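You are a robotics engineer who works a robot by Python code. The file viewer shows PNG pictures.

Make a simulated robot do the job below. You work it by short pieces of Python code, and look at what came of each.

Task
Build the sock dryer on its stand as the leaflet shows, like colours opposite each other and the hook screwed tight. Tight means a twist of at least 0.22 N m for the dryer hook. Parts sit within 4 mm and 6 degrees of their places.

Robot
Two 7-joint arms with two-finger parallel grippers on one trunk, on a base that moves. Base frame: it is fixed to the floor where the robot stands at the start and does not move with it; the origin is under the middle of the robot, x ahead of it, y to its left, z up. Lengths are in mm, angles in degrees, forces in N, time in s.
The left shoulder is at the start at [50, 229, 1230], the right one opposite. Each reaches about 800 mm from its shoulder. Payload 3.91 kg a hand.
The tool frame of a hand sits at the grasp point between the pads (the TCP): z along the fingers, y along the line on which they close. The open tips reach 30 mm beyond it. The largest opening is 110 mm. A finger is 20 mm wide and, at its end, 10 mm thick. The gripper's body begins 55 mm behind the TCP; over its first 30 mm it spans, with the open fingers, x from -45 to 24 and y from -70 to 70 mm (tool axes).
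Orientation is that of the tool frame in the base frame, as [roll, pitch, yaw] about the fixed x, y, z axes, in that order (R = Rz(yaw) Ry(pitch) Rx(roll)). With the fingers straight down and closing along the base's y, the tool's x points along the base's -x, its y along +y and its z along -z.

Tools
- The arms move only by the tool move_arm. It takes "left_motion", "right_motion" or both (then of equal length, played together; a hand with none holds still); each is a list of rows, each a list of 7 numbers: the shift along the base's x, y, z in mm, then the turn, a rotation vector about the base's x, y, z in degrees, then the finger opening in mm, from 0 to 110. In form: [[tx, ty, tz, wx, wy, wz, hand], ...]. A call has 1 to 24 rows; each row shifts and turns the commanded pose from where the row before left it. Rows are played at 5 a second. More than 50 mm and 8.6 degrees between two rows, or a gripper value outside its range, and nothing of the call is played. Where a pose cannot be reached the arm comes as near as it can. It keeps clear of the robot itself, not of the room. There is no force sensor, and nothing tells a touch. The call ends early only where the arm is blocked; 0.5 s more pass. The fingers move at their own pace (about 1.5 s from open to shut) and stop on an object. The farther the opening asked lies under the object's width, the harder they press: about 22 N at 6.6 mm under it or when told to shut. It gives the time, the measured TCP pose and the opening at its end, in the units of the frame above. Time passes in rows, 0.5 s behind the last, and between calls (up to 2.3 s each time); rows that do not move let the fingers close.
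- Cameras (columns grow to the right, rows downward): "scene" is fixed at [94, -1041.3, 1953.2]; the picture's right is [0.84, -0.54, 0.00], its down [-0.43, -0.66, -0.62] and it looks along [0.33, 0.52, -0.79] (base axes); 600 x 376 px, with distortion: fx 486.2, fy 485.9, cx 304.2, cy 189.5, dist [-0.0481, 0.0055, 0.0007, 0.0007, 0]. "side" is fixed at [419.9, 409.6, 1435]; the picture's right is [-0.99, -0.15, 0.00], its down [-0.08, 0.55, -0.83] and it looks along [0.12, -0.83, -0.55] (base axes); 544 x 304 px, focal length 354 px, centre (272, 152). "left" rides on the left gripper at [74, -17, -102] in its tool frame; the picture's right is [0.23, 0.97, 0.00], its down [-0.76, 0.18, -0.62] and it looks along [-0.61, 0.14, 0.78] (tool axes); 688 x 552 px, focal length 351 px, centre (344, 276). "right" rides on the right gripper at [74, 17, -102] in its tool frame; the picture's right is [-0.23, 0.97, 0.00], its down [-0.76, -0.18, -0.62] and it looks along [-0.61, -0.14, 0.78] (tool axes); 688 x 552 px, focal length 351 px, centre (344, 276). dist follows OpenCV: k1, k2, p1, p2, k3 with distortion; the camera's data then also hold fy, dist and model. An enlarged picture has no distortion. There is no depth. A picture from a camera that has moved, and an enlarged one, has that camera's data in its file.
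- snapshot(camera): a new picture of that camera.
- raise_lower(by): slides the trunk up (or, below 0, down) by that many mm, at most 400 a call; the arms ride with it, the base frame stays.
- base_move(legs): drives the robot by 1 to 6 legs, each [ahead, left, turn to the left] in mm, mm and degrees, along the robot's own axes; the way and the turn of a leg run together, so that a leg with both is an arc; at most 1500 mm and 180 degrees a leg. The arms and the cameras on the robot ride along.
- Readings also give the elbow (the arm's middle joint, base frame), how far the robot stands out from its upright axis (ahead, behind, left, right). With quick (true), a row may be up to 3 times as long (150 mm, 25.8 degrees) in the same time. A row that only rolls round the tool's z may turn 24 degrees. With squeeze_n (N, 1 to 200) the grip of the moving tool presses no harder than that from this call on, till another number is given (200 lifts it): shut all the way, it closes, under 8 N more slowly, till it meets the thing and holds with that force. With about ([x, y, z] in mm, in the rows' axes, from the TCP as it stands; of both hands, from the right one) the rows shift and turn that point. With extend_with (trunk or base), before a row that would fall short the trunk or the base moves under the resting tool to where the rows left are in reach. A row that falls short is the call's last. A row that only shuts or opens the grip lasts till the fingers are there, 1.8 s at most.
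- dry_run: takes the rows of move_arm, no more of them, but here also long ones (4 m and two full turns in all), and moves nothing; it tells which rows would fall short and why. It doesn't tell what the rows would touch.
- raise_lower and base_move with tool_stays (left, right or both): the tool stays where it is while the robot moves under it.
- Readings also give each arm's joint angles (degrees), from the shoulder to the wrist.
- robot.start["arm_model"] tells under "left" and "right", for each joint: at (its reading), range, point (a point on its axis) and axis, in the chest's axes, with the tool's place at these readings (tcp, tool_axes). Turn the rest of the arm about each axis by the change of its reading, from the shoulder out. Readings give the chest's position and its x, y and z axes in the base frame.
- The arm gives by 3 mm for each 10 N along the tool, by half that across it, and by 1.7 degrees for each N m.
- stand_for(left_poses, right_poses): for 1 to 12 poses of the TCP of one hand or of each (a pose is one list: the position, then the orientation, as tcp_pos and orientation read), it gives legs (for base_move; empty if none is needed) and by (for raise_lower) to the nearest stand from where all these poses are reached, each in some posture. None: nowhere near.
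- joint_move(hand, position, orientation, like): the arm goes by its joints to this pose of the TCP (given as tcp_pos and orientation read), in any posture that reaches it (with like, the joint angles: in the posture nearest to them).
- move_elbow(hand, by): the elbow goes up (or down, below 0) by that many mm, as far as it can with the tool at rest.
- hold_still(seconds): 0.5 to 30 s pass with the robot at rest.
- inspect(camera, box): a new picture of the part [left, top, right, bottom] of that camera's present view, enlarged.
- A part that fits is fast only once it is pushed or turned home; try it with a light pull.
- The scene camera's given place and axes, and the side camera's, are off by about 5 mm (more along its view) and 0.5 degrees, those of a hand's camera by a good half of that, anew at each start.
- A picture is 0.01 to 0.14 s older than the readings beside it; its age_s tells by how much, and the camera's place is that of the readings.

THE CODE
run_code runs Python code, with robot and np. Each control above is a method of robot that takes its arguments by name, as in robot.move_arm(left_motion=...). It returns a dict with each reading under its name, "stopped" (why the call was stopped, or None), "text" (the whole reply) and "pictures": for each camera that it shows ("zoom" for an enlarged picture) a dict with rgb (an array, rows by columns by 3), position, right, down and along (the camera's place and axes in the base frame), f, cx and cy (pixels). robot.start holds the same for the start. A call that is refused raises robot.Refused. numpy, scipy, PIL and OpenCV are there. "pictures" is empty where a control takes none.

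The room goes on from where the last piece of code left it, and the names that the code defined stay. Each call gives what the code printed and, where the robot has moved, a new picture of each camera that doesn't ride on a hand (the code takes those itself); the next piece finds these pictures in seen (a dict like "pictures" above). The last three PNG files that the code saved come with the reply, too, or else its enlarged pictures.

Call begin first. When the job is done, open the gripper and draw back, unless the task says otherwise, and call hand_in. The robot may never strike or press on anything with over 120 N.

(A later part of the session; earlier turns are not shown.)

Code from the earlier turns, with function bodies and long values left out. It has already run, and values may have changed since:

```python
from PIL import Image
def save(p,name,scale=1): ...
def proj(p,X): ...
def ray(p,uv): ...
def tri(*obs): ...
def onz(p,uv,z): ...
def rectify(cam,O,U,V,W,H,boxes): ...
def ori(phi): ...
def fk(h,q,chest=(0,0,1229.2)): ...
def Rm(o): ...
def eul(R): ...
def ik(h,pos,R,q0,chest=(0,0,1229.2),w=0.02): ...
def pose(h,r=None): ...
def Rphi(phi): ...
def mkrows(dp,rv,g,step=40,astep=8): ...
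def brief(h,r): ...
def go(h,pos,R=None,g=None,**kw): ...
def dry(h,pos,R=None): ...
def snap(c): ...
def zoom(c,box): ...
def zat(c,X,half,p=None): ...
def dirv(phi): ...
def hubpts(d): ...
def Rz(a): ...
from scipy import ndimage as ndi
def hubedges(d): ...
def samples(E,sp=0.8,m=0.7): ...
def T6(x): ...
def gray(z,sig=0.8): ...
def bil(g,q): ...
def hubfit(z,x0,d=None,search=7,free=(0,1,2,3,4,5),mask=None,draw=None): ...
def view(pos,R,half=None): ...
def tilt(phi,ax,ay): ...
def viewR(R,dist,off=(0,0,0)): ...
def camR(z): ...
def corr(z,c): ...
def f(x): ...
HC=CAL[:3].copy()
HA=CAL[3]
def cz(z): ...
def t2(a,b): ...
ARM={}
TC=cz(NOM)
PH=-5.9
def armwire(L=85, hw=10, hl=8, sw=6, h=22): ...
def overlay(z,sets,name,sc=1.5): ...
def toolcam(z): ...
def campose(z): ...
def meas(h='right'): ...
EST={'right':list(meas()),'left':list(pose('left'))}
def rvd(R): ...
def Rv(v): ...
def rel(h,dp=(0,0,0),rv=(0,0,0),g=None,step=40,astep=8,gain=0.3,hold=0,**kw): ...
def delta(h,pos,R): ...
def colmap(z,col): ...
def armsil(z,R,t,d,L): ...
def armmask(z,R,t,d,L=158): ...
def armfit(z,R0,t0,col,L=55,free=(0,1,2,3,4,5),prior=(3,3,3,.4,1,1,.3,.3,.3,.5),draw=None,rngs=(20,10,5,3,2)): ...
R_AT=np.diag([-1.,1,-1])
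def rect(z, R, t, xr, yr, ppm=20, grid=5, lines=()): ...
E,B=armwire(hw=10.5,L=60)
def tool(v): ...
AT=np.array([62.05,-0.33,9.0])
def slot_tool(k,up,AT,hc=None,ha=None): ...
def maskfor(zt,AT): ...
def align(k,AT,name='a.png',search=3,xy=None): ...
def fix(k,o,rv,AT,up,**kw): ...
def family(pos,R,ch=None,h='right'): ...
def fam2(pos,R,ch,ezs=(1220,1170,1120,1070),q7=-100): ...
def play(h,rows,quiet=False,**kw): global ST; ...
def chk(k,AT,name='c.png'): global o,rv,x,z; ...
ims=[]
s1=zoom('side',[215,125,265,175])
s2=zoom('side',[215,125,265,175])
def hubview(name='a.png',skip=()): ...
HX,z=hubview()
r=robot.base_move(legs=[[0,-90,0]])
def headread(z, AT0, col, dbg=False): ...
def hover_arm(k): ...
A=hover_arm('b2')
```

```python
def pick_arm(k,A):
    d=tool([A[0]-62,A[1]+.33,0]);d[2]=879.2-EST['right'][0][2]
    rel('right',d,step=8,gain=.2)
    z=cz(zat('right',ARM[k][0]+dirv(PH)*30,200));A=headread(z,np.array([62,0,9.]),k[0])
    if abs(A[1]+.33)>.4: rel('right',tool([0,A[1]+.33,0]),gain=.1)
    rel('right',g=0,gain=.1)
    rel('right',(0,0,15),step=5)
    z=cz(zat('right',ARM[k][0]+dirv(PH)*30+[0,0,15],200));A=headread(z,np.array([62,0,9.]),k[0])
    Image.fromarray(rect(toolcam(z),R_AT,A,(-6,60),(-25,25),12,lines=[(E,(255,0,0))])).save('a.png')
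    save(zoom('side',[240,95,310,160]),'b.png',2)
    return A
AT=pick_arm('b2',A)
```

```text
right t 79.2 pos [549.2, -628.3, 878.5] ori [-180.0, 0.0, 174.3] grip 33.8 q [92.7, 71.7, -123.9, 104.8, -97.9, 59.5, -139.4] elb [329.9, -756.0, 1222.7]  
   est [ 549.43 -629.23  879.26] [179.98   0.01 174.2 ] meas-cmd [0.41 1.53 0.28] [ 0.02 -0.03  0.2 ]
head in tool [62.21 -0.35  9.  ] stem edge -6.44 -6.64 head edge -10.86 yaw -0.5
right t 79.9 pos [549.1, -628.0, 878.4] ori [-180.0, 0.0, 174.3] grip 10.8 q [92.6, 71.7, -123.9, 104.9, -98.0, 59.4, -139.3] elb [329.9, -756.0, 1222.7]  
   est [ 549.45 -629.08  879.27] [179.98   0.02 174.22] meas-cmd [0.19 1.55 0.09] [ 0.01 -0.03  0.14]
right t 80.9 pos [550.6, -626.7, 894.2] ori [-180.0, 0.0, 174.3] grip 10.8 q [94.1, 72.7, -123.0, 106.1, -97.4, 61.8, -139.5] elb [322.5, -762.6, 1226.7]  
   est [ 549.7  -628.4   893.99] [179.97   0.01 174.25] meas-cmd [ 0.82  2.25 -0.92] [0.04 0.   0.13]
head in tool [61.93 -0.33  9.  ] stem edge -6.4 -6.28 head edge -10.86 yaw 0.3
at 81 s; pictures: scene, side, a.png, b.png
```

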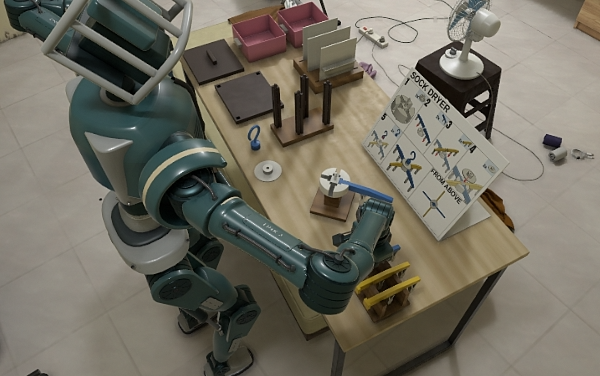

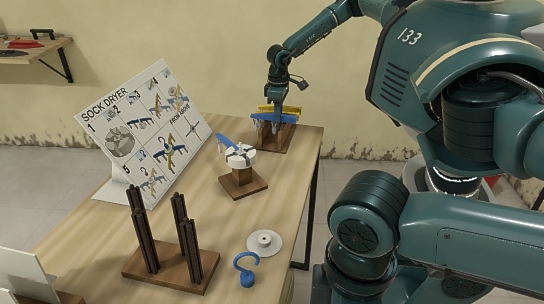

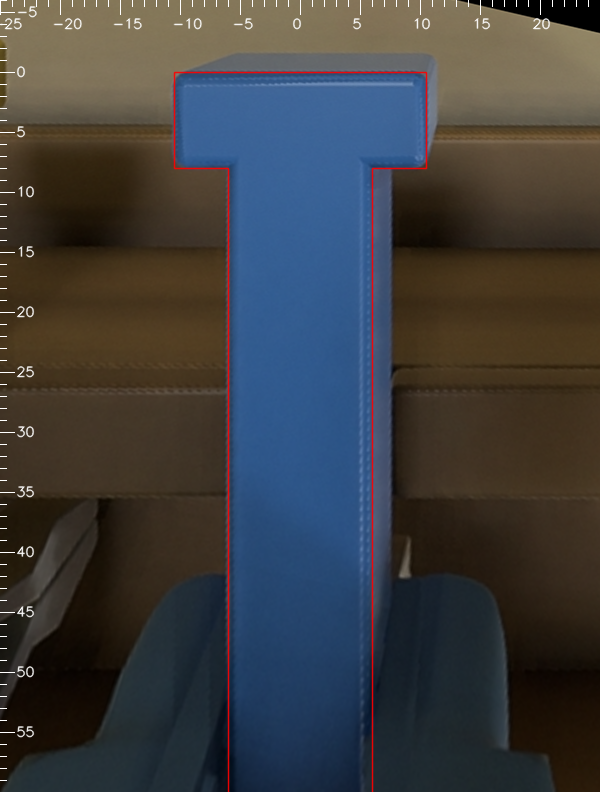

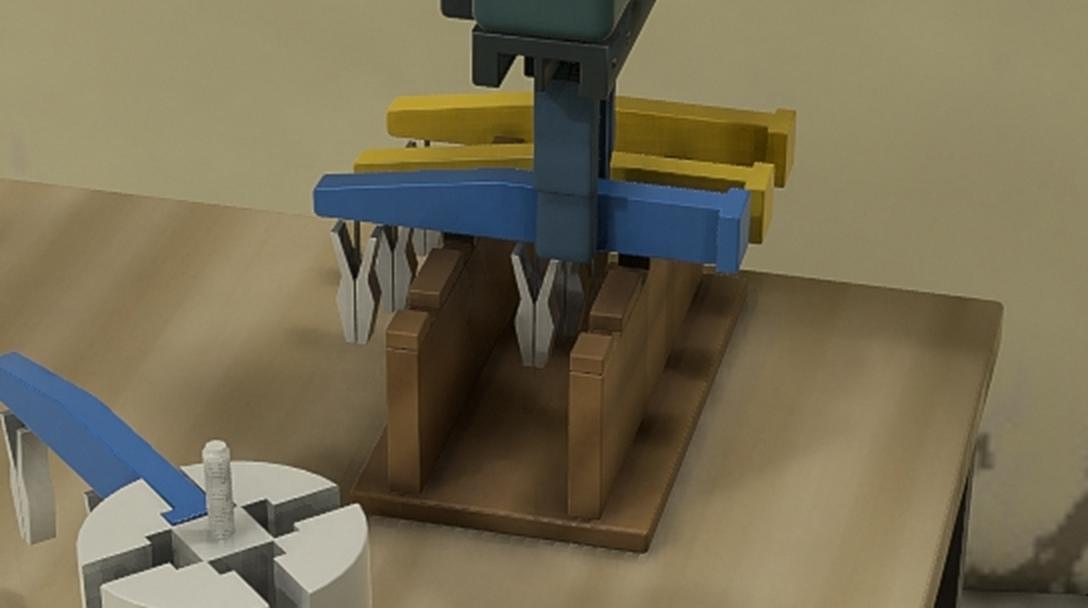

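```python
def slot_tool(k,up,AT):
    Rh=T6(HX)@Rz(90*k);R=Rh@R_AT;o=HX[:3]+Rh@np.array([11.83,0,up])
    return o-R@AT,R
def align(k,AT,name='a.png',search=3,free=(0,1,2,3)):
    p0=cz(snap('right'))
    z=cz(zat('right',HC+dirv(HA+90*k)*15,170,p0));zt=toolcam(z)
    p,R=EST['right'];Rc=R@camR(TC);z['right'],z['down'],z['along']=Rc.T;z['position']=p+R@TC['position']
    x,info,_=hubfit(z,HX,search=search,free=free,mask=maskfor(zt,AT),draw=name)
    Rh=T6(x)@Rz(90*k)
    o=Rh.T@(p+R@AT-x[:3])-[11.83,0,0];Ra=Rh.T@R@R_AT;rv=rvd(Ra)
    print('hub',x,info,'\n  head top vs slot (radial,tang,up)',o,'turn',rv)
    return o,rv,z,x
def fix(k,o,rv,AT,up,**kw):
    Rh=T6(HX)@Rz(90*k);dR=Rv(Rh@-rv);a=EST['right'][1]@AT
    dp=Rh@(np.array([0,0,up])-o)+a-dR@a
    rel('right',dp,Rh@-rv,quiet=True,**kw)
rel('right',(0,0,135),step=25)
go('right',(570,-470,1030),Rphi(-110),step=30)
go('right',(570,-360,1030),Rphi(-231),step=30)
P,R=slot_tool(2,100,AT);go('right',P,R,step=20)
P,R=slot_tool(2,42,AT);go('right',P,R,step=15)
o,rv,z,x=align(2,AT)
save(zoom('side',[200,110,280,190]),'b.png',2)
```

```text
right t 82.5 pos [551.0, -627.5, 1029.7] ori [-180.0, 0.0, 174.3] grip 10.8 q [107.2, 79.6, -111.1, 112.9, -88.7, 85.0, -141.7] elb [285.0, -774.8, 1245.1]  
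   est [ 549.9  -628.16 1029.12] [179.97   0.02 174.27] meas-cmd [0.66 0.8  0.43] [-0.02 -0.    0.05]
right t 85.7 pos [570.5, -470.1, 1030.3] ori [-179.9, 0.2, 70.1] grip 10.8 q [107.4, 54.5, -113.1, 116.5, -84.7, 77.9, -10.9] elb [402.4, -711.2, 1283.8]  
   est [ 569.83 -470.08 1029.99] [-179.97    0.05   70.03] meas-cmd [-0.57 -0.27 -0.05] [-0.12  0.16  0.11]
right t 89.4 pos [570.4, -360.9, 1030.7] ori [-179.7, 0.2, -50.9] grip 10.8 q [108.4, 34.5, -113.5, 112.9, -80.7, 72.3, 124.6] elb [468.3, -630.8, 1306.6]  
   est [ 569.88 -360.17 1030.06] [-179.91    0.05  -50.96] meas-cmd [-0.38 -0.58  0.18] [ 0.32 -0.13  0.13]
right t 90.5 pos [579.4, -325.6, 1006.7] ori [-179.9, 2.6, -51.0] grip 10.8 q [104.3, 28.2, -113.7, 107.0, -80.1, 68.9, 124.9] elb [489.0, -600.8, 1294.3]  
   est [ 578.81 -325.35 1006.87] [-179.92    2.53  -50.79] meas-cmd [-0.85 -0.74 -0.39] [ 0.11  0.03 -0.28]
right t 91.7 pos [577.2, -322.6, 948.9] ori [-179.9, 2.6, -50.9] grip 10.8 q [97.9, 26.0, -117.1, 104.9, -86.8, 63.7, 126.7] elb [498.3, -590.6, 1267.3]  
   est [ 577.12 -322.84  948.59] [-179.9     2.53  -50.77] meas-cmd [-1.31  0.96 -1.53] [ 0.15 -0.02 -0.19]
hub [ 623.13 -379.4   895.05  -50.74    1.97    1.53] {'n': 119, 'tot': 444, 'rms': 0.55} 
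  head top vs slot (radial,tang,up) [ 1.42 -0.53 41.28] turn [-0.04 -0.03 -0.03]
at 92 s; pictures: scene, side, a.png, b.png
```

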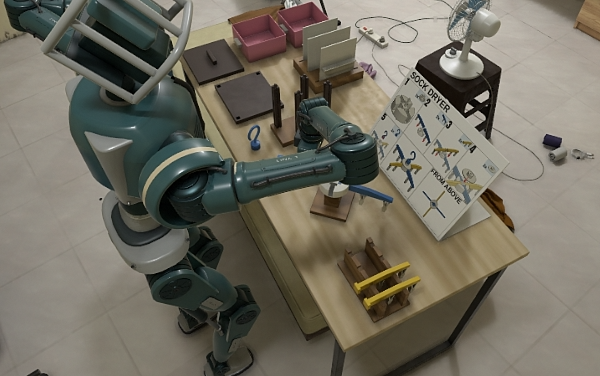

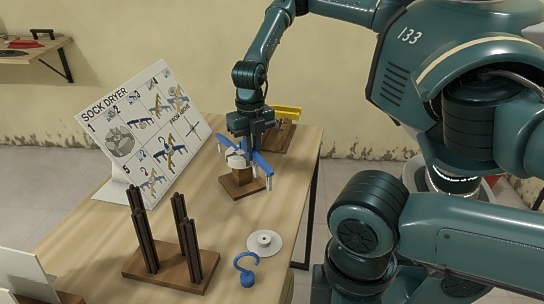

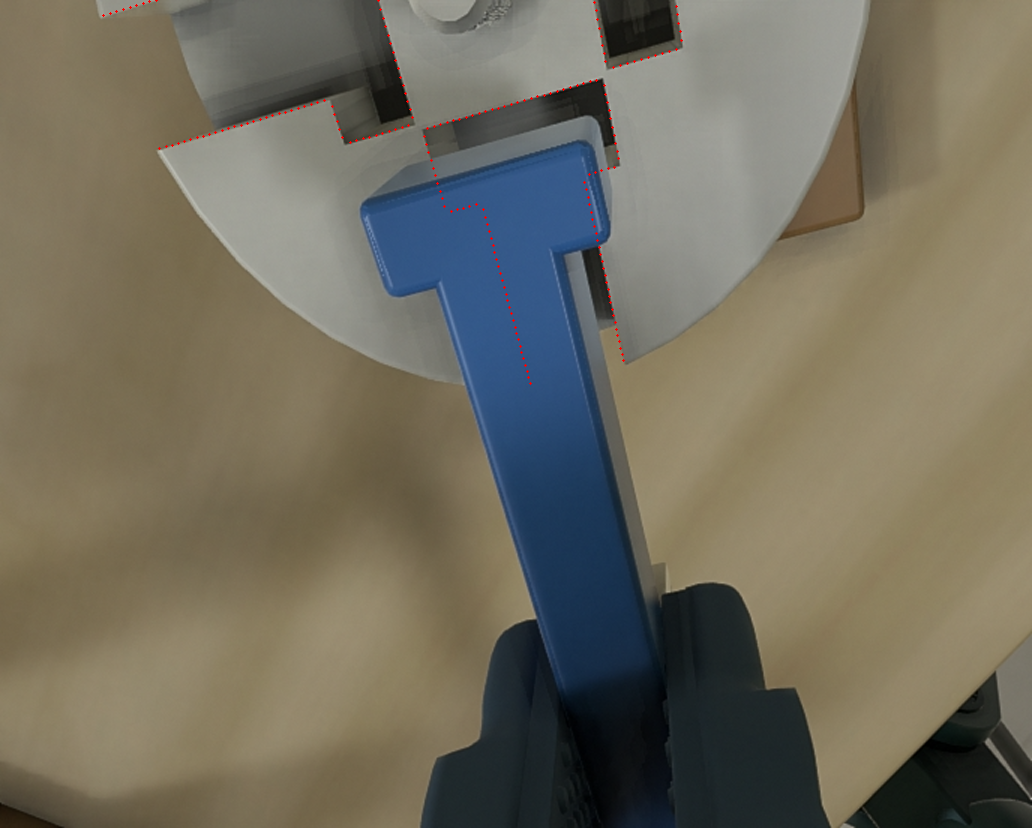

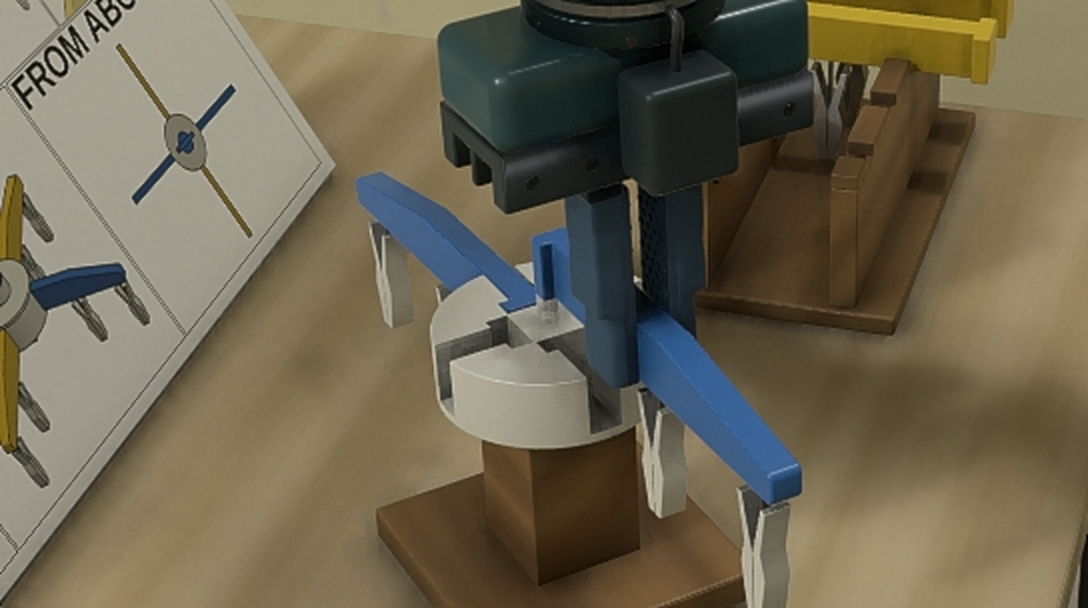

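```python
def approach(k,AT):
    ims=[]
    fix(k,o,rv*0,AT,30,step=3,gain=0.1,hold=1);chk(k,AT)
    fix(k,o,rv*0,AT,24.5,step=2,gain=0.1,hold=1);ims.append(chk(k,AT))
    for i in range(4):
        if max(abs(o[:2]))<0.2: break
        oo=o.copy();oo[:2]*=.9
        fix(k,oo,rv*0,AT,o[2],gain=0.0,hold=1);ims=ims[:1]+[chk(k,AT)]
    Image.fromarray(np.hstack(ims)).save('c.png')
approach(2,AT)
```

```text
hub [ 623.08 -379.05  893.33  -50.71    1.97    1.53] {'n': 97, 'tot': 444, 'rms': 0.18} 
  head top vs slot (radial,tang,up) [-0.17  0.18 31.76] turn [-0.04 -0.04 -0.07]
hub [ 622.8  -378.58  892.76  -50.69    1.97    1.53] {'n': 100, 'tot': 444, 'rms': 0.2} 
  head top vs slot (radial,tang,up) [-0.53  0.03 25.12] turn [-0.05 -0.04 -0.1 ]
hub [ 623.22 -378.71  893.84  -50.71    1.97    1.53] {'n': 92, 'tot': 444, 'rms': 0.17} 
  head top vs slot (radial,tang,up) [ 0.26  0.25 24.03] turn [-0.05 -0.04 -0.09]
hub [ 622.97 -378.92  893.67  -50.68    1.97    1.53] {'n': 93, 'tot': 444, 'rms': 0.19} 
  head top vs slot (radial,tang,up) [ 0.04 -0.31 24.2 ] turn [-0.05 -0.04 -0.11]
hub [ 623.14 -379.09  893.    -50.72    1.97    1.53] {'n': 91, 'tot': 444, 'rms': 0.18} 
  head top vs slot (radial,tang,up) [ 0.27  0.01 24.86] turn [-0.05 -0.04 -0.07]
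hub [ 623.02 -379.56  893.13  -50.7     1.97    1.53] {'n': 91, 'tot': 444, 'rms': 0.2} 
  head top vs slot (radial,tang,up) [ 0.31 -0.4  24.72] turn [-0.05 -0.04 -0.09]
at 96 s; pictures: scene, side, c.png
```

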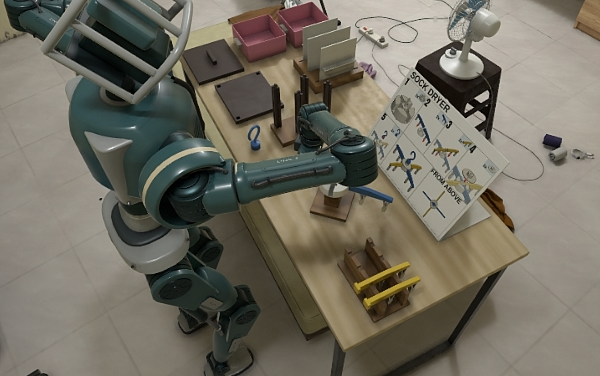

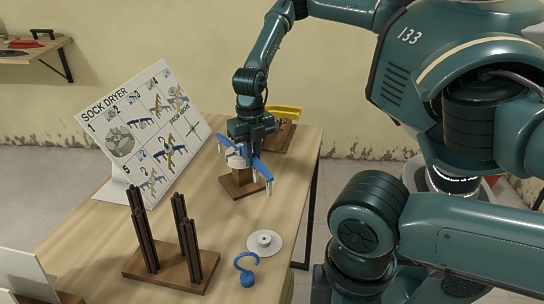

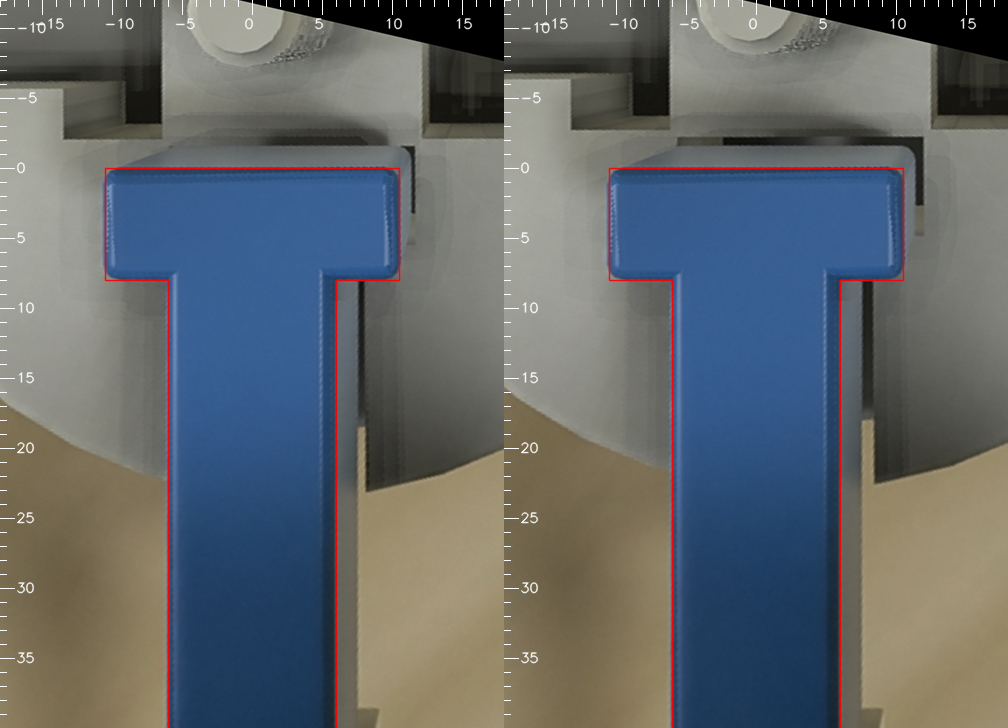

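```python
def descend(k,AT,ups,col='b'):
    ims=[]
    for up in ups:
        oo=o.copy();oo[:2]*=0.5
        fix(k,oo,rv*0,AT,up,step=1.2,gain=0.0,hold=1)
        ims.append(chk(k,AT));A=headread(z,AT,col)
        if np.linalg.norm(A-AT)>0.45 or abs(o[2]-up)>1.8: print('shifted or held up');break
    Image.fromarray(np.hstack(ims[-3:])).save('c.png')
    save(zoom('side',[200,110,280,190]),'b.png',2)
descend(2,AT,(18.5,))
```

```text
hub [ 622.74 -379.22  892.33  -50.69    1.97    1.53] {'n': 98, 'tot': 444, 'rms': 0.19} 
  head top vs slot (radial,tang,up) [-0.25 -0.2  19.32] turn [-0.05 -0.04 -0.1 ]
head in tool [61.98 -0.38  9.  ] stem edge -6.08 -6.0 head edge -10.62 yaw 0.2
at 98 s; pictures: scene, side, c.png, b.png
```

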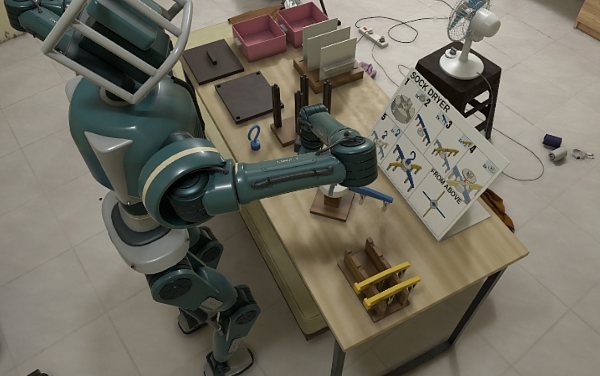

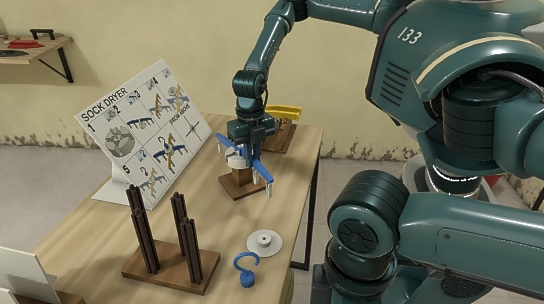

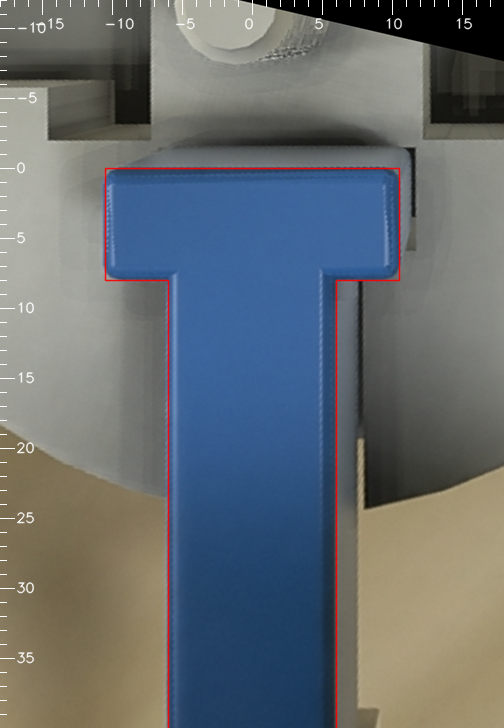

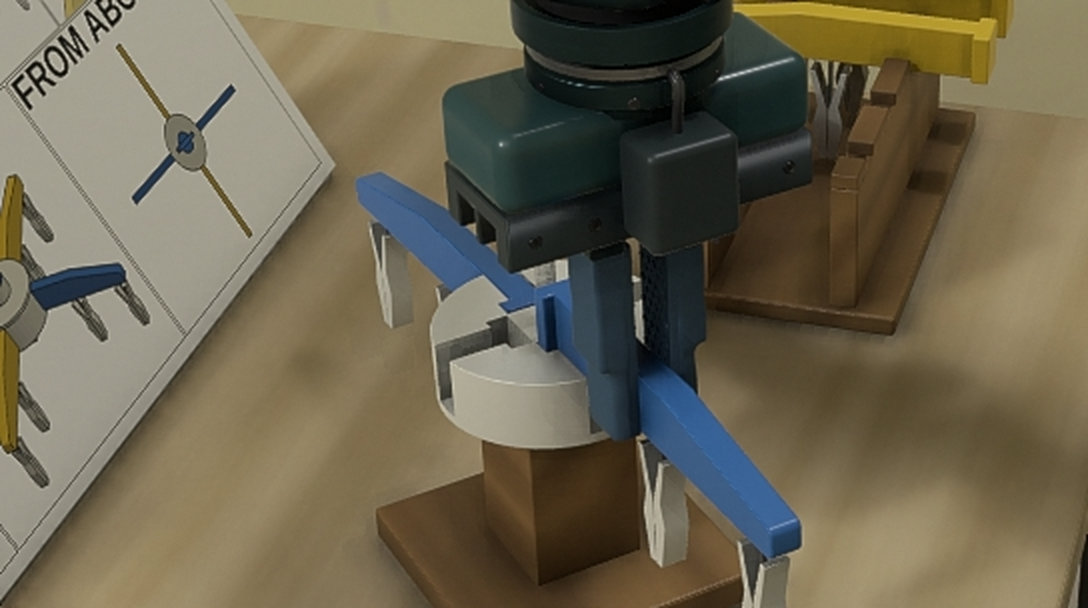

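```python
descend(2,AT,(13,6,1.5,-1.5))
```

```text
hub [ 622.53 -379.43  892.45  -50.74    1.97    1.53] {'n': 97, 'tot': 444, 'rms': 0.21} 
  head top vs slot (radial,tang,up) [-0.11 -0.39 12.88] turn [-0.05 -0.04 -0.05]
head in tool [61.98 -0.4   9.  ] stem edge -6.08 -6.0 head edge -10.66 yaw 0.2
hub [ 622.75 -379.17  892.49  -50.8     1.97    1.53] {'n': 93, 'tot': 444, 'rms': 0.24} 
  head top vs slot (radial,tang,up) [-0.11  0.15  5.96] turn [-0.05 -0.04  0.01]
head in tool [61.98 -0.44  9.  ] stem edge -6.12 -6.0 head edge -10.7 yaw 0.3
hub [ 622.58 -379.24  892.11  -50.67    1.97    1.53] {'n': 90, 'tot': 444, 'rms': 0.21} 
  head top vs slot (radial,tang,up) [-0.09 -0.13  1.88] turn [-0.05 -0.04 -0.13]
head in tool [61.9  -0.44  9.  ] stem edge -6.12 -6.0 head edge -10.7 yaw 0.3
hub [ 622.7  -379.09  892.24  -50.71    1.97    1.53] {'n': 92, 'tot': 444, 'rms': 0.22} 
  head top vs slot (radial,tang,up) [-0.1   0.14 -1.63] turn [-0.05 -0.04 -0.08]
head in tool [61.9  -0.54  9.  ] stem edge -6.24 -6.0 head edge -10.78 yaw 0.6
at 103 s; pictures: scene, side, c.png, b.png
```

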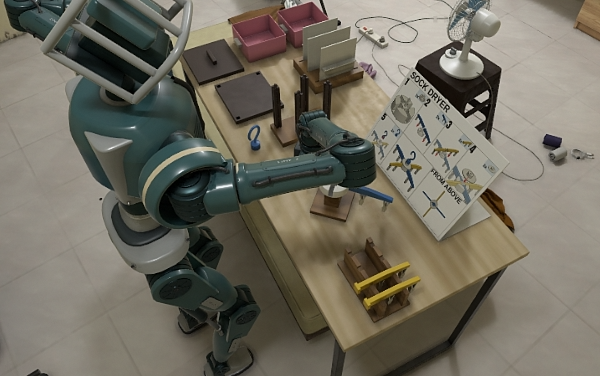

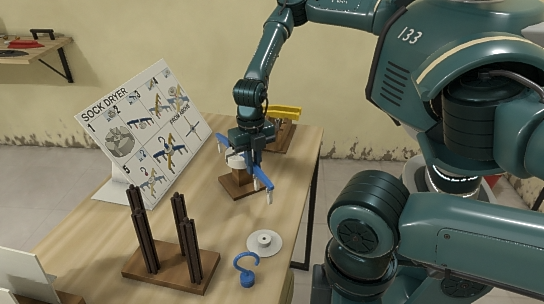

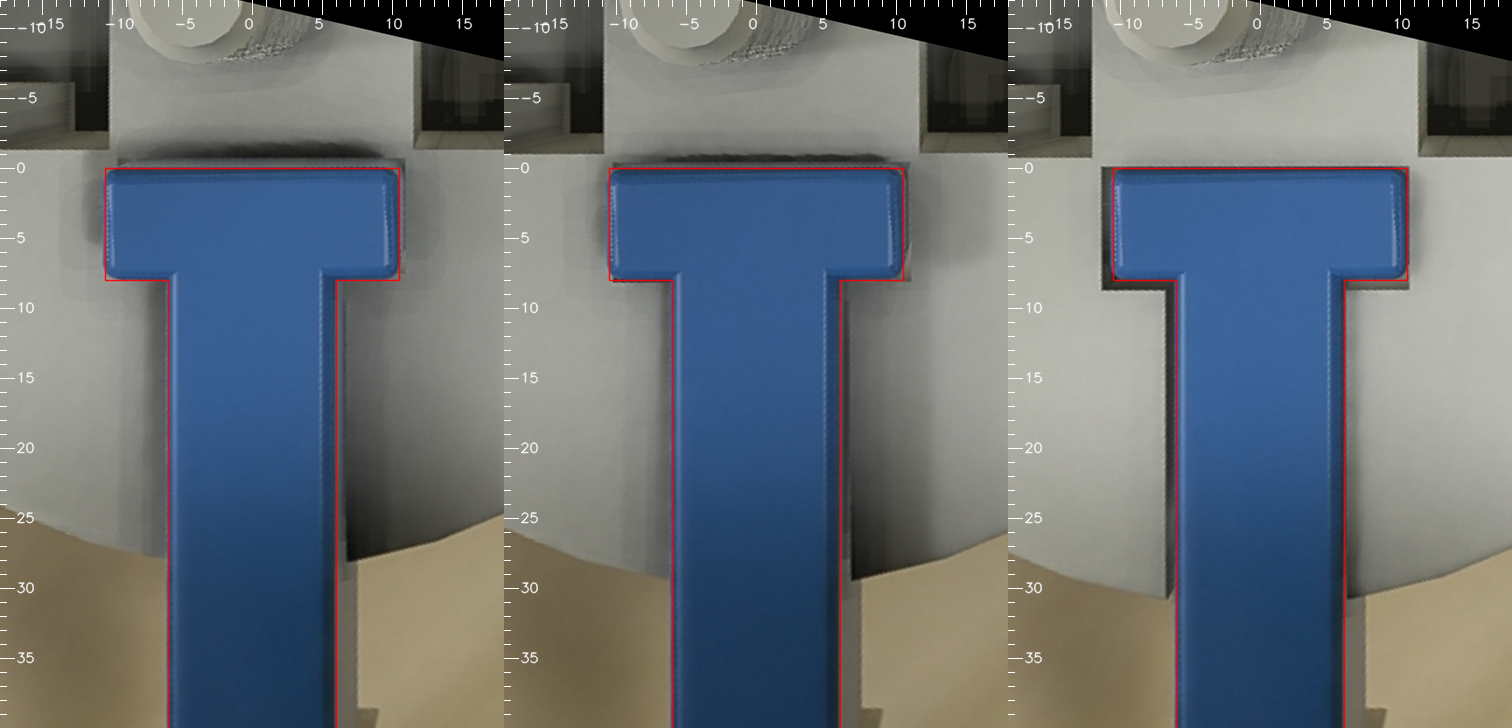

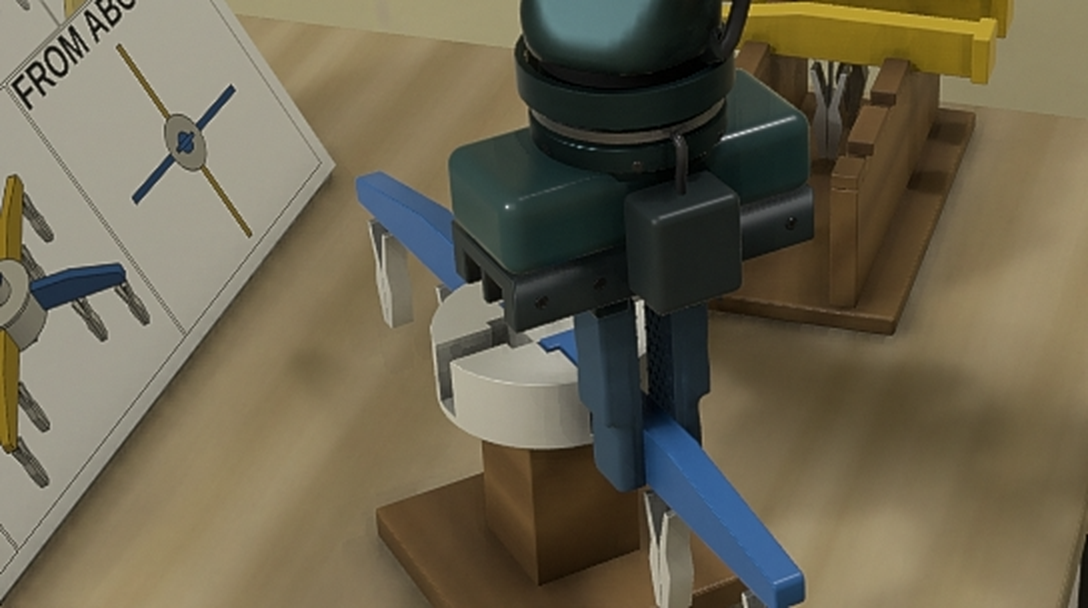

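```python
rel('right',tool([0,0,0.6]),gain=0,quiet=True)
rel('right',g=34,gain=0,hold=2)
rel('right',(0,0,60),step=15,gain=0.3)
go('right',HC+dirv(HA+180)*15+[0,0,95],Rphi(HA+180),g=80)
HX,z=hubview()
save(zoom('side',[200,110,280,200]),'b.png',2)
```

```text
right t 104.3 pos [576.1, -322.2, 903.9] ori [179.9, 2.5, -50.9] grip 34.0 q [93.1, 24.0, -119.7, 101.5, -90.8, 60.2, 127.1] elb [503.5, -579.4, 1240.8]  
   est [ 575.99 -322.61  902.26] [-179.89    2.54  -50.79] meas-cmd [-0.74  0.28  1.22] [-0.17  0.13 -0.04]
right t 105.5 pos [576.9, -321.3, 962.3] ori [179.9, 2.5, -50.7] grip 34.0 q [100.4, 25.9, -117.1, 105.5, -84.3, 64.6, 126.3] elb [497.5, -590.2, 1272.7]  
   est [ 575.96 -322.32  962.41] [-179.95    2.52  -50.79] meas-cmd [-0.08  0.97  0.5 ] [-0.19  0.12  0.03]
right t 106.6 pos [613.0, -366.7, 989.5] ori [-180.0, 0.1, -50.8] grip 80.2 q [103.4, 31.3, -116.7, 102.3, -82.4, 68.5, 117.5] elb [482.0, -617.1, 1283.6]  
   est [ 611.95 -366.51  988.37] [-179.98    0.04  -50.79] meas-cmd [ 0.35 -0.79  1.66] [ 0.15  0.03 -0.01]
hub [ 621.57 -378.23  891.83  -50.77   -0.05    0.19] {'n': 434, 'tot': 444, 'rms': 0.37}
at 107 s; pictures: scene, side, a.png, b.png
```

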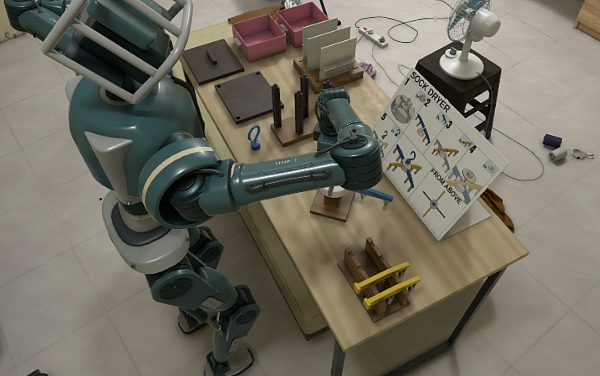

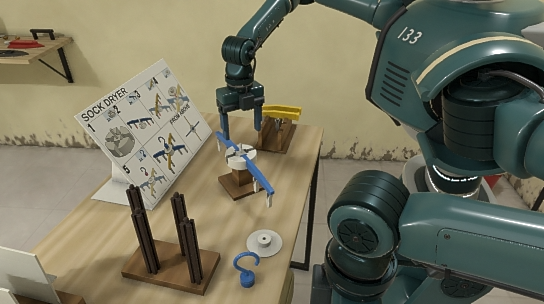

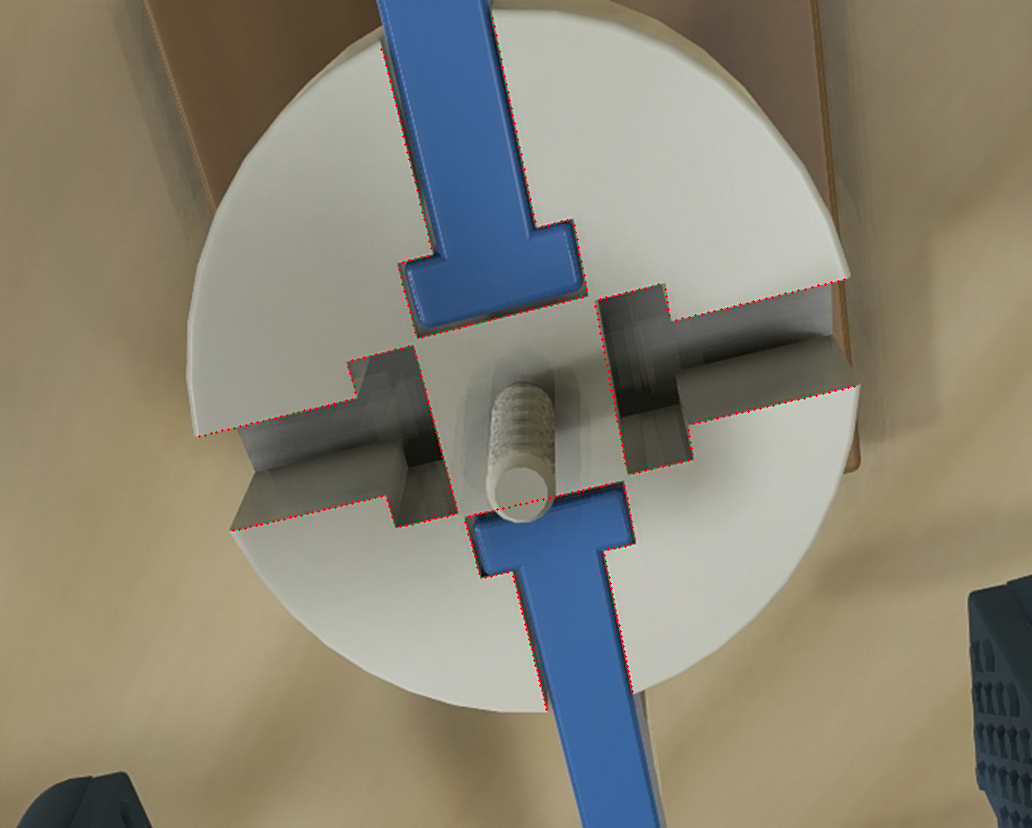

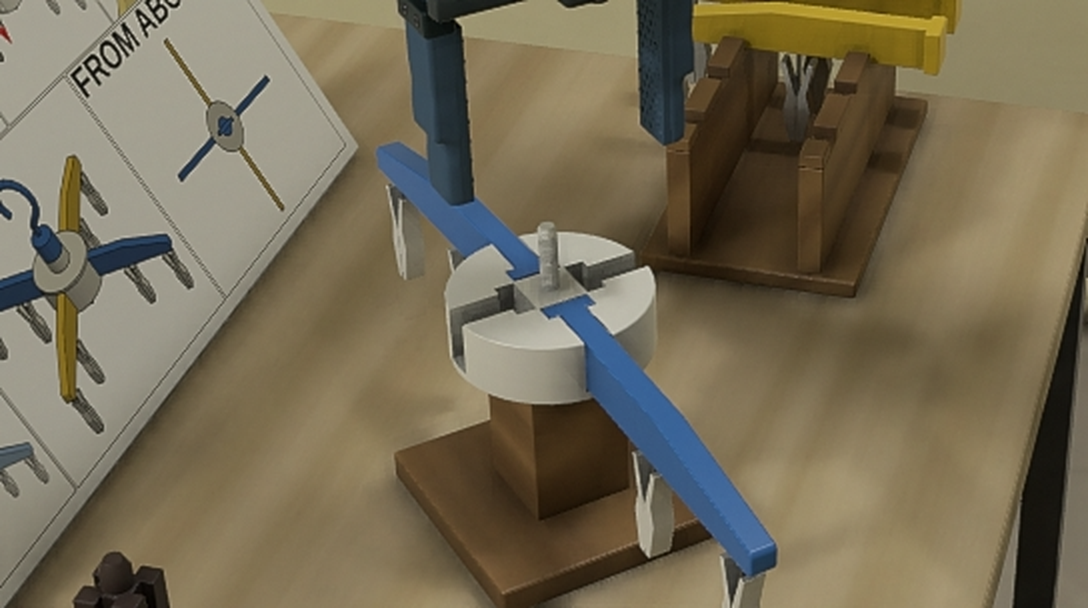

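```python
HX[4:]=0;HX[2]=892.3
go('right',(580,-480,1000),Rphi(-115),g=34)
A=hover_arm('y1')
```

```text
right t 110.0 pos [581.6, -482.0, 999.8] ori [179.8, -0.2, 65.0] grip 34.0 q [105.5, 54.1, -116.9, 113.7, -87.4, 73.2, -8.1] elb [404.4, -711.1, 1272.9]  
   est [ 580.22 -480.71  999.96] [179.96  -0.06  65.  ] meas-cmd [ 0.72 -2.37 -0.12] [ 0.12 -0.2  -0.  ]
right t 113.2 pos [546.3, -674.3, 971.8] ori [-179.9, 0.2, 174.3] grip 34.0 q [105.5, 82.6, -120.0, 107.0, -92.6, 75.3, -150.3] elb [273.0, -772.6, 1237.9]  
   est [ 545.84 -675.09  970.29] [-179.99    0.07  174.17] meas-cmd [0.22 0.65 0.98] [-0.05 -0.24  0.23]
right t 114.5 pos [546.2, -675.3, 912.6] ori [-179.9, 0.0, 174.1] grip 34.0 q [97.3, 78.7, -122.7, 103.1, -94.7, 64.8, -149.1] elb [292.7, -773.8, 1231.4]  
   est [ 545.96 -675.28  910.64] [-179.98   -0.01  174.09] meas-cmd [0.6  0.03 2.12] [-0.05  0.03 -0.03]
head in tool [63.81  0.37 40.  ] stem edge -5.6 -5.52 head edge -10.26 yaw 0.2
at 114 s; pictures: scene, side, a.png
```

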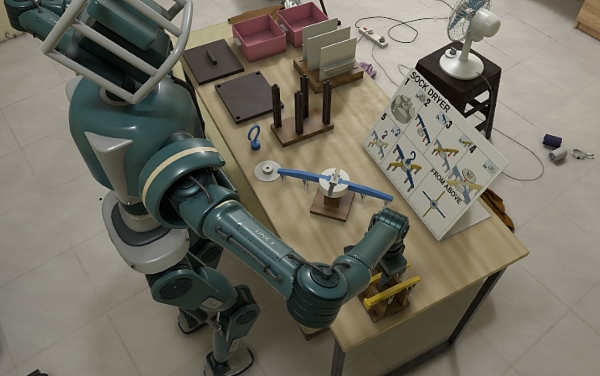

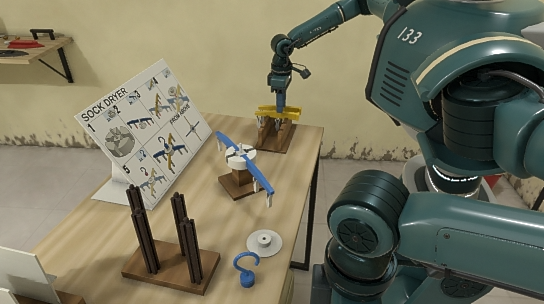

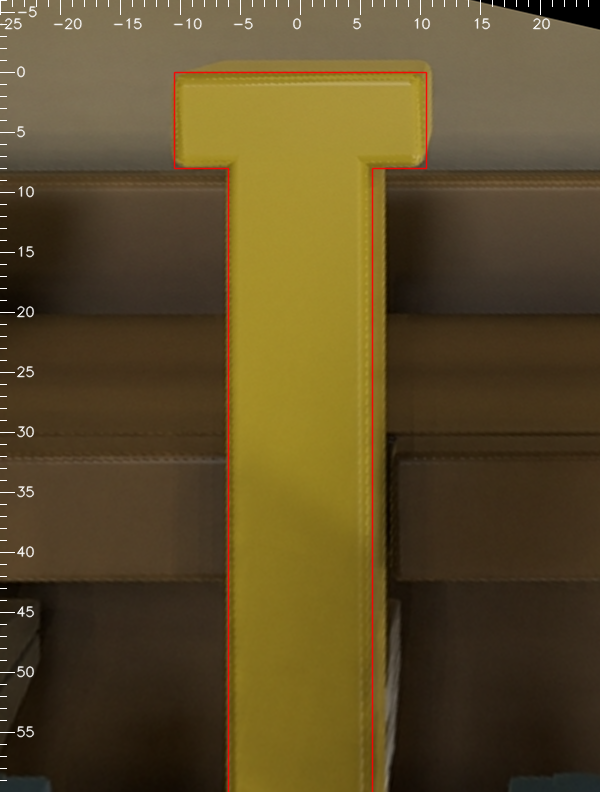

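```python
AT=pick_arm('y1',A)
```

```text
right t 115.6 pos [544.3, -673.7, 879.6] ori [-179.9, 0.0, 174.1] grip 34.0 q [92.8, 76.3, -123.9, 100.9, -95.8, 59.4, -148.3] elb [304.6, -765.3, 1225.7]  
   est [ 544.15 -674.25  879.4 ] [-179.97   -0.01  174.1 ] meas-cmd [-0.41  0.74  1.  ] [-0.07  0.01  0.06]
head in tool [60.41 -0.75  9.  ] stem edge -6.72 -6.72 head edge -11.38 yaw 0.0
right t 116.2 pos [544.8, -675.4, 880.6] ori [-179.9, 0.0, 174.1] grip 34.0 q [92.8, 76.3, -123.8, 100.7, -95.7, 59.3, -148.5] elb [302.0, -764.3, 1223.4]  
   est [ 544.1  -674.65  879.47] [-179.97   -0.01  174.1 ] meas-cmd [-0.08  0.13  0.68] [-0.    0.01  0.03]
right t 116.9 pos [544.4, -675.3, 880.6] ori [-179.9, 0.0, 174.1] grip 10.9 q [92.7, 76.3, -123.8, 100.8, -95.8, 59.3, -148.4] elb [303.2, -768.6, 1225.3]  
   est [ 544.05 -674.62  879.53] [-179.97   -0.01  174.11] meas-cmd [-0.46  0.29  0.61] [-0.    0.    0.04]
right t 118.0 pos [543.1, -675.9, 894.9] ori [180.0, 0.0, 174.1] grip 10.9 q [94.4, 77.8, -122.6, 102.0, -95.4, 62.1, -149.0] elb [298.1, -769.1, 1225.2]  
   est [ 543.83 -675.02  894.49] [180.    -0.   174.11] meas-cmd [-0.73 -1.32 -0.14] [ 0.12 -0.04 -0.  ]
head in tool [61.05 -0.27  9.  ] stem edge -6.24 -6.2 head edge -10.9 yaw 0.1
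at 118 s; pictures: scene, side, a.png, b.png
```

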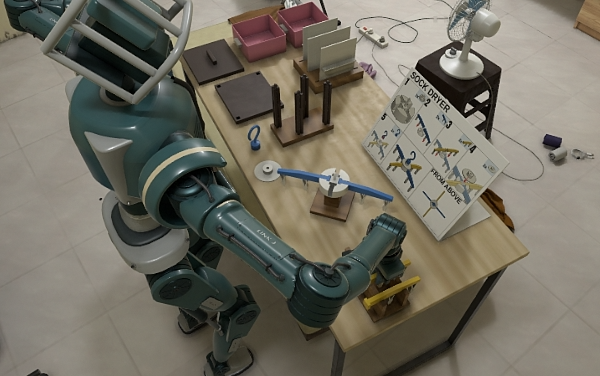

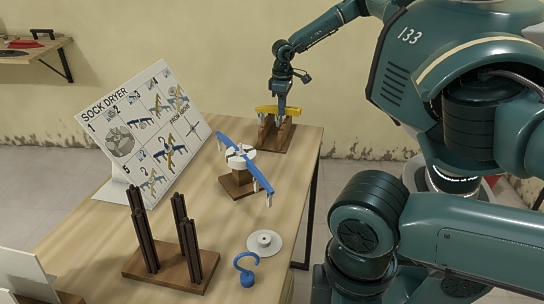

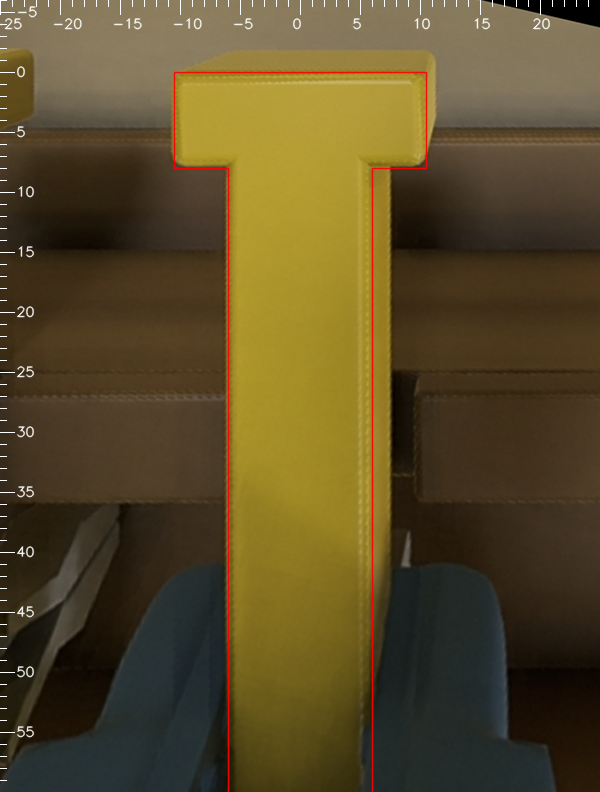

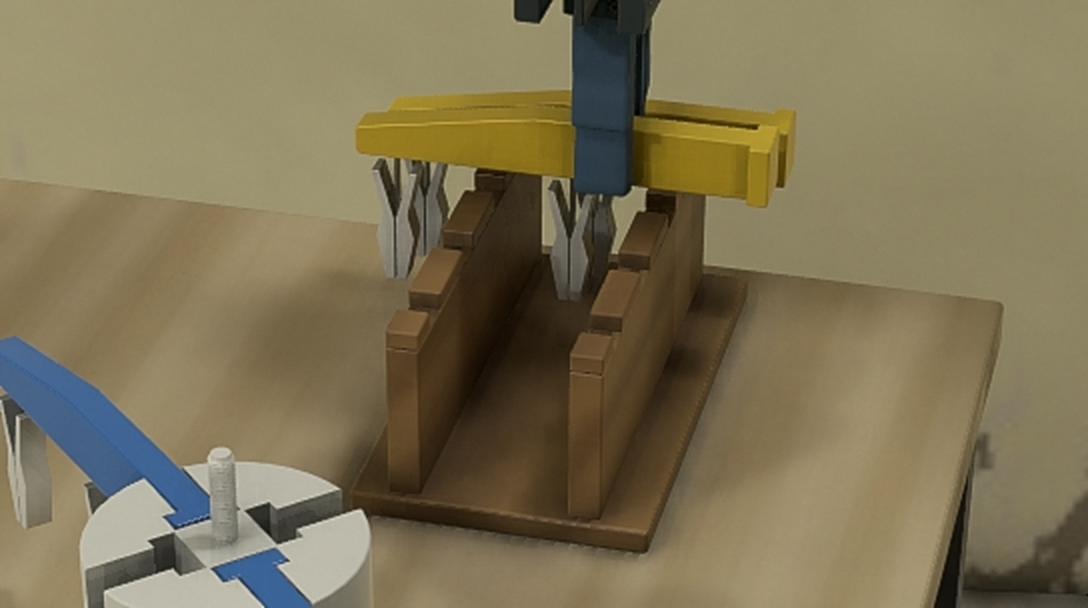

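```python
AT[1]=-0.37
rel('right',(0,0,130),step=25)
P,R=slot_tool(1,122,AT);go('right',P,R,step=30)
P,R=slot_tool(1,42,AT);go('right',P,R,step=15)
o,rv,z,x=align(1,AT)
save(zoom('side',[190,110,280,200]),'b.png',2)
```

```text
right t 119.7 pos [546.7, -674.1, 1025.0] ori [-179.9, 0.0, 174.1] grip 10.9 q [105.8, 84.4, -110.0, 108.6, -90.0, 85.5, -150.3] elb [260.9, -777.3, 1236.2]  
   est [ 544.54 -674.93 1024.58] [-179.97    0.01  174.11] meas-cmd [2.34 0.29 0.31] [-0.11 -0.01  0.01]
right t 122.8 pos [677.1, -331.9, 1022.0] ori [-180.0, -0.1, -141.0] grip 10.9 q [99.3, 22.4, -106.8, 83.0, -79.7, 78.1, -160.9] elb [505.7, -567.9, 1269.0]  
   est [ 677.4  -331.79 1022.89] [-180.     -0.03 -140.82] meas-cmd [-1.28  0.18 -1.37] [-0.07  0.08 -0.17]
right t 124.4 pos [679.0, -329.7, 943.5] ori [-180.0, -0.1, -141.0] grip 10.9 q [91.2, 20.5, -109.8, 79.8, -85.2, 71.2, -160.9] elb [512.7, -564.0, 1227.8]  
   est [ 678.08 -331.23  943.34] [ 180.     -0.04 -140.84] meas-cmd [0.99 2.05 0.14] [-0.08  0.11 -0.22]
hub [ 621.94 -378.07  893.14  -50.63    0.      0.  ] {'n': 129, 'tot': 444, 'rms': 0.29} 
  head top vs slot (radial,tang,up) [ 0.22  0.44 41.25] turn [ 0.    0.04 -0.2 ]
at 124 s; pictures: scene, side, a.png, b.png
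```

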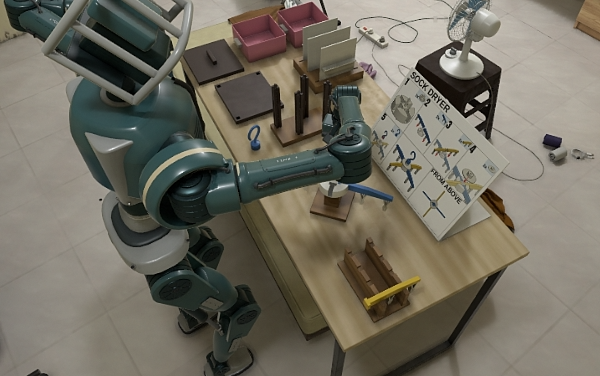

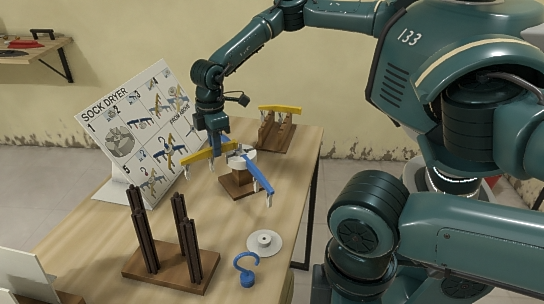

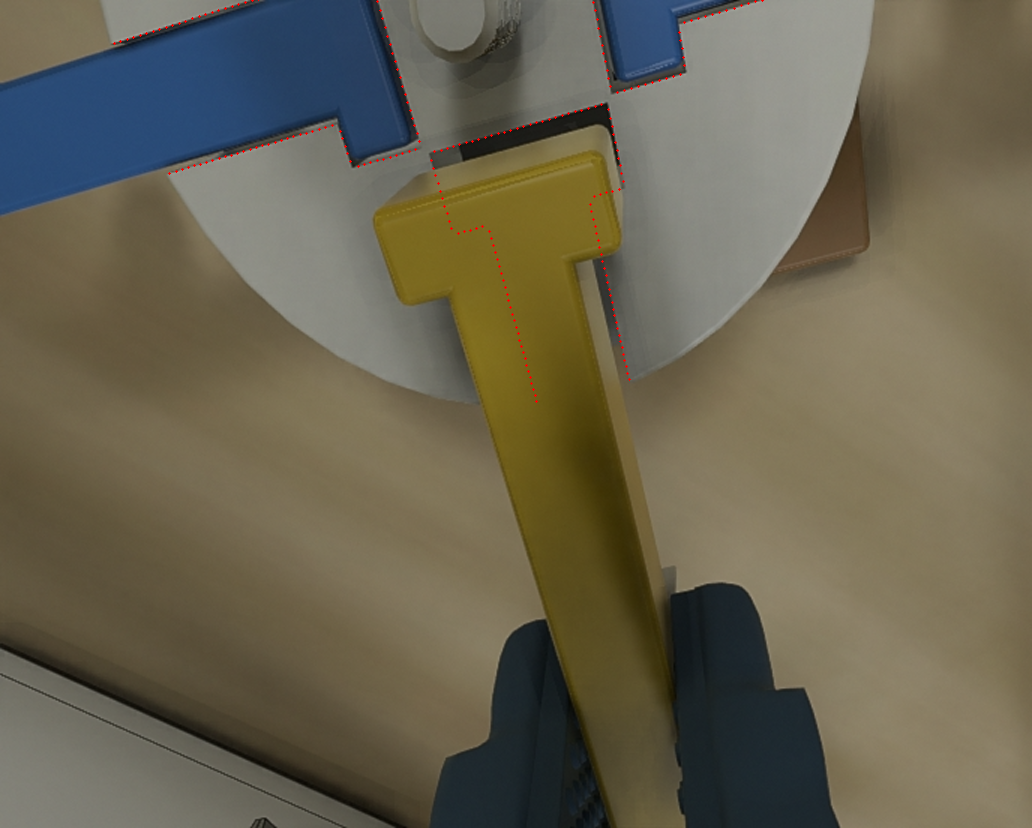

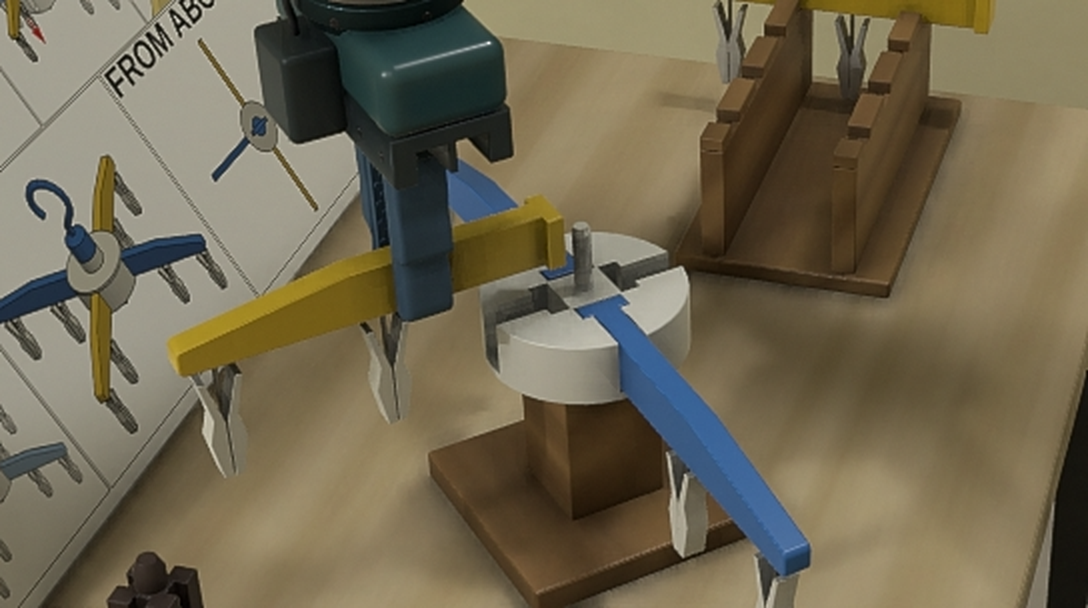

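```python
def approach(k,AT):
    ims=[]
    fix(k,o,rv*np.array([0,0,.7]),AT,30,step=3,gain=0.1,hold=1);chk(k,AT)
    oo=o.copy();oo[:2]*=.7
    fix(k,oo,rv*0,AT,24.5,step=2,gain=0.1,hold=1);ims.append(chk(k,AT))
    for i in range(3):
        if max(abs(o[:2]))<0.3: break
        oo=o.copy();oo[:2]*=.6
        fix(k,oo,rv*0,AT,o[2],gain=0.0,hold=1);ims=ims[:1]+[chk(k,AT)]
    Image.fromarray(np.hstack(ims)).save('c.png')
approach(1,AT)
```

```text
hub [ 621.18 -377.95  892.02  -50.95    0.      0.  ] {'n': 122, 'tot': 444, 'rms': 0.33} 
  head top vs slot (radial,tang,up) [ 0.58 -0.5  31.21] turn [-0.    0.05  0.28]
hub [ 621.24 -376.73  892.53  -50.94    0.      0.  ] {'n': 130, 'tot': 444, 'rms': 0.25} 
  head top vs slot (radial,tang,up) [-0.67 -1.21 24.01] turn [-0.    0.05  0.28]
hub [ 620.9  -376.43  892.55  -50.95    0.      0.  ] {'n': 105, 'tot': 444, 'rms': 0.26} 
  head top vs slot (radial,tang,up) [-0.19 -0.93 23.98] turn [-0.    0.05  0.3 ]
hub [ 621.13 -376.85  892.21  -50.96    0.      0.  ] {'n': 106, 'tot': 444, 'rms': 0.25} 
  head top vs slot (radial,tang,up) [ 0.01  0.11 24.32] turn [-0.    0.05  0.3 ]
at 128 s; pictures: scene, side, c.png
```

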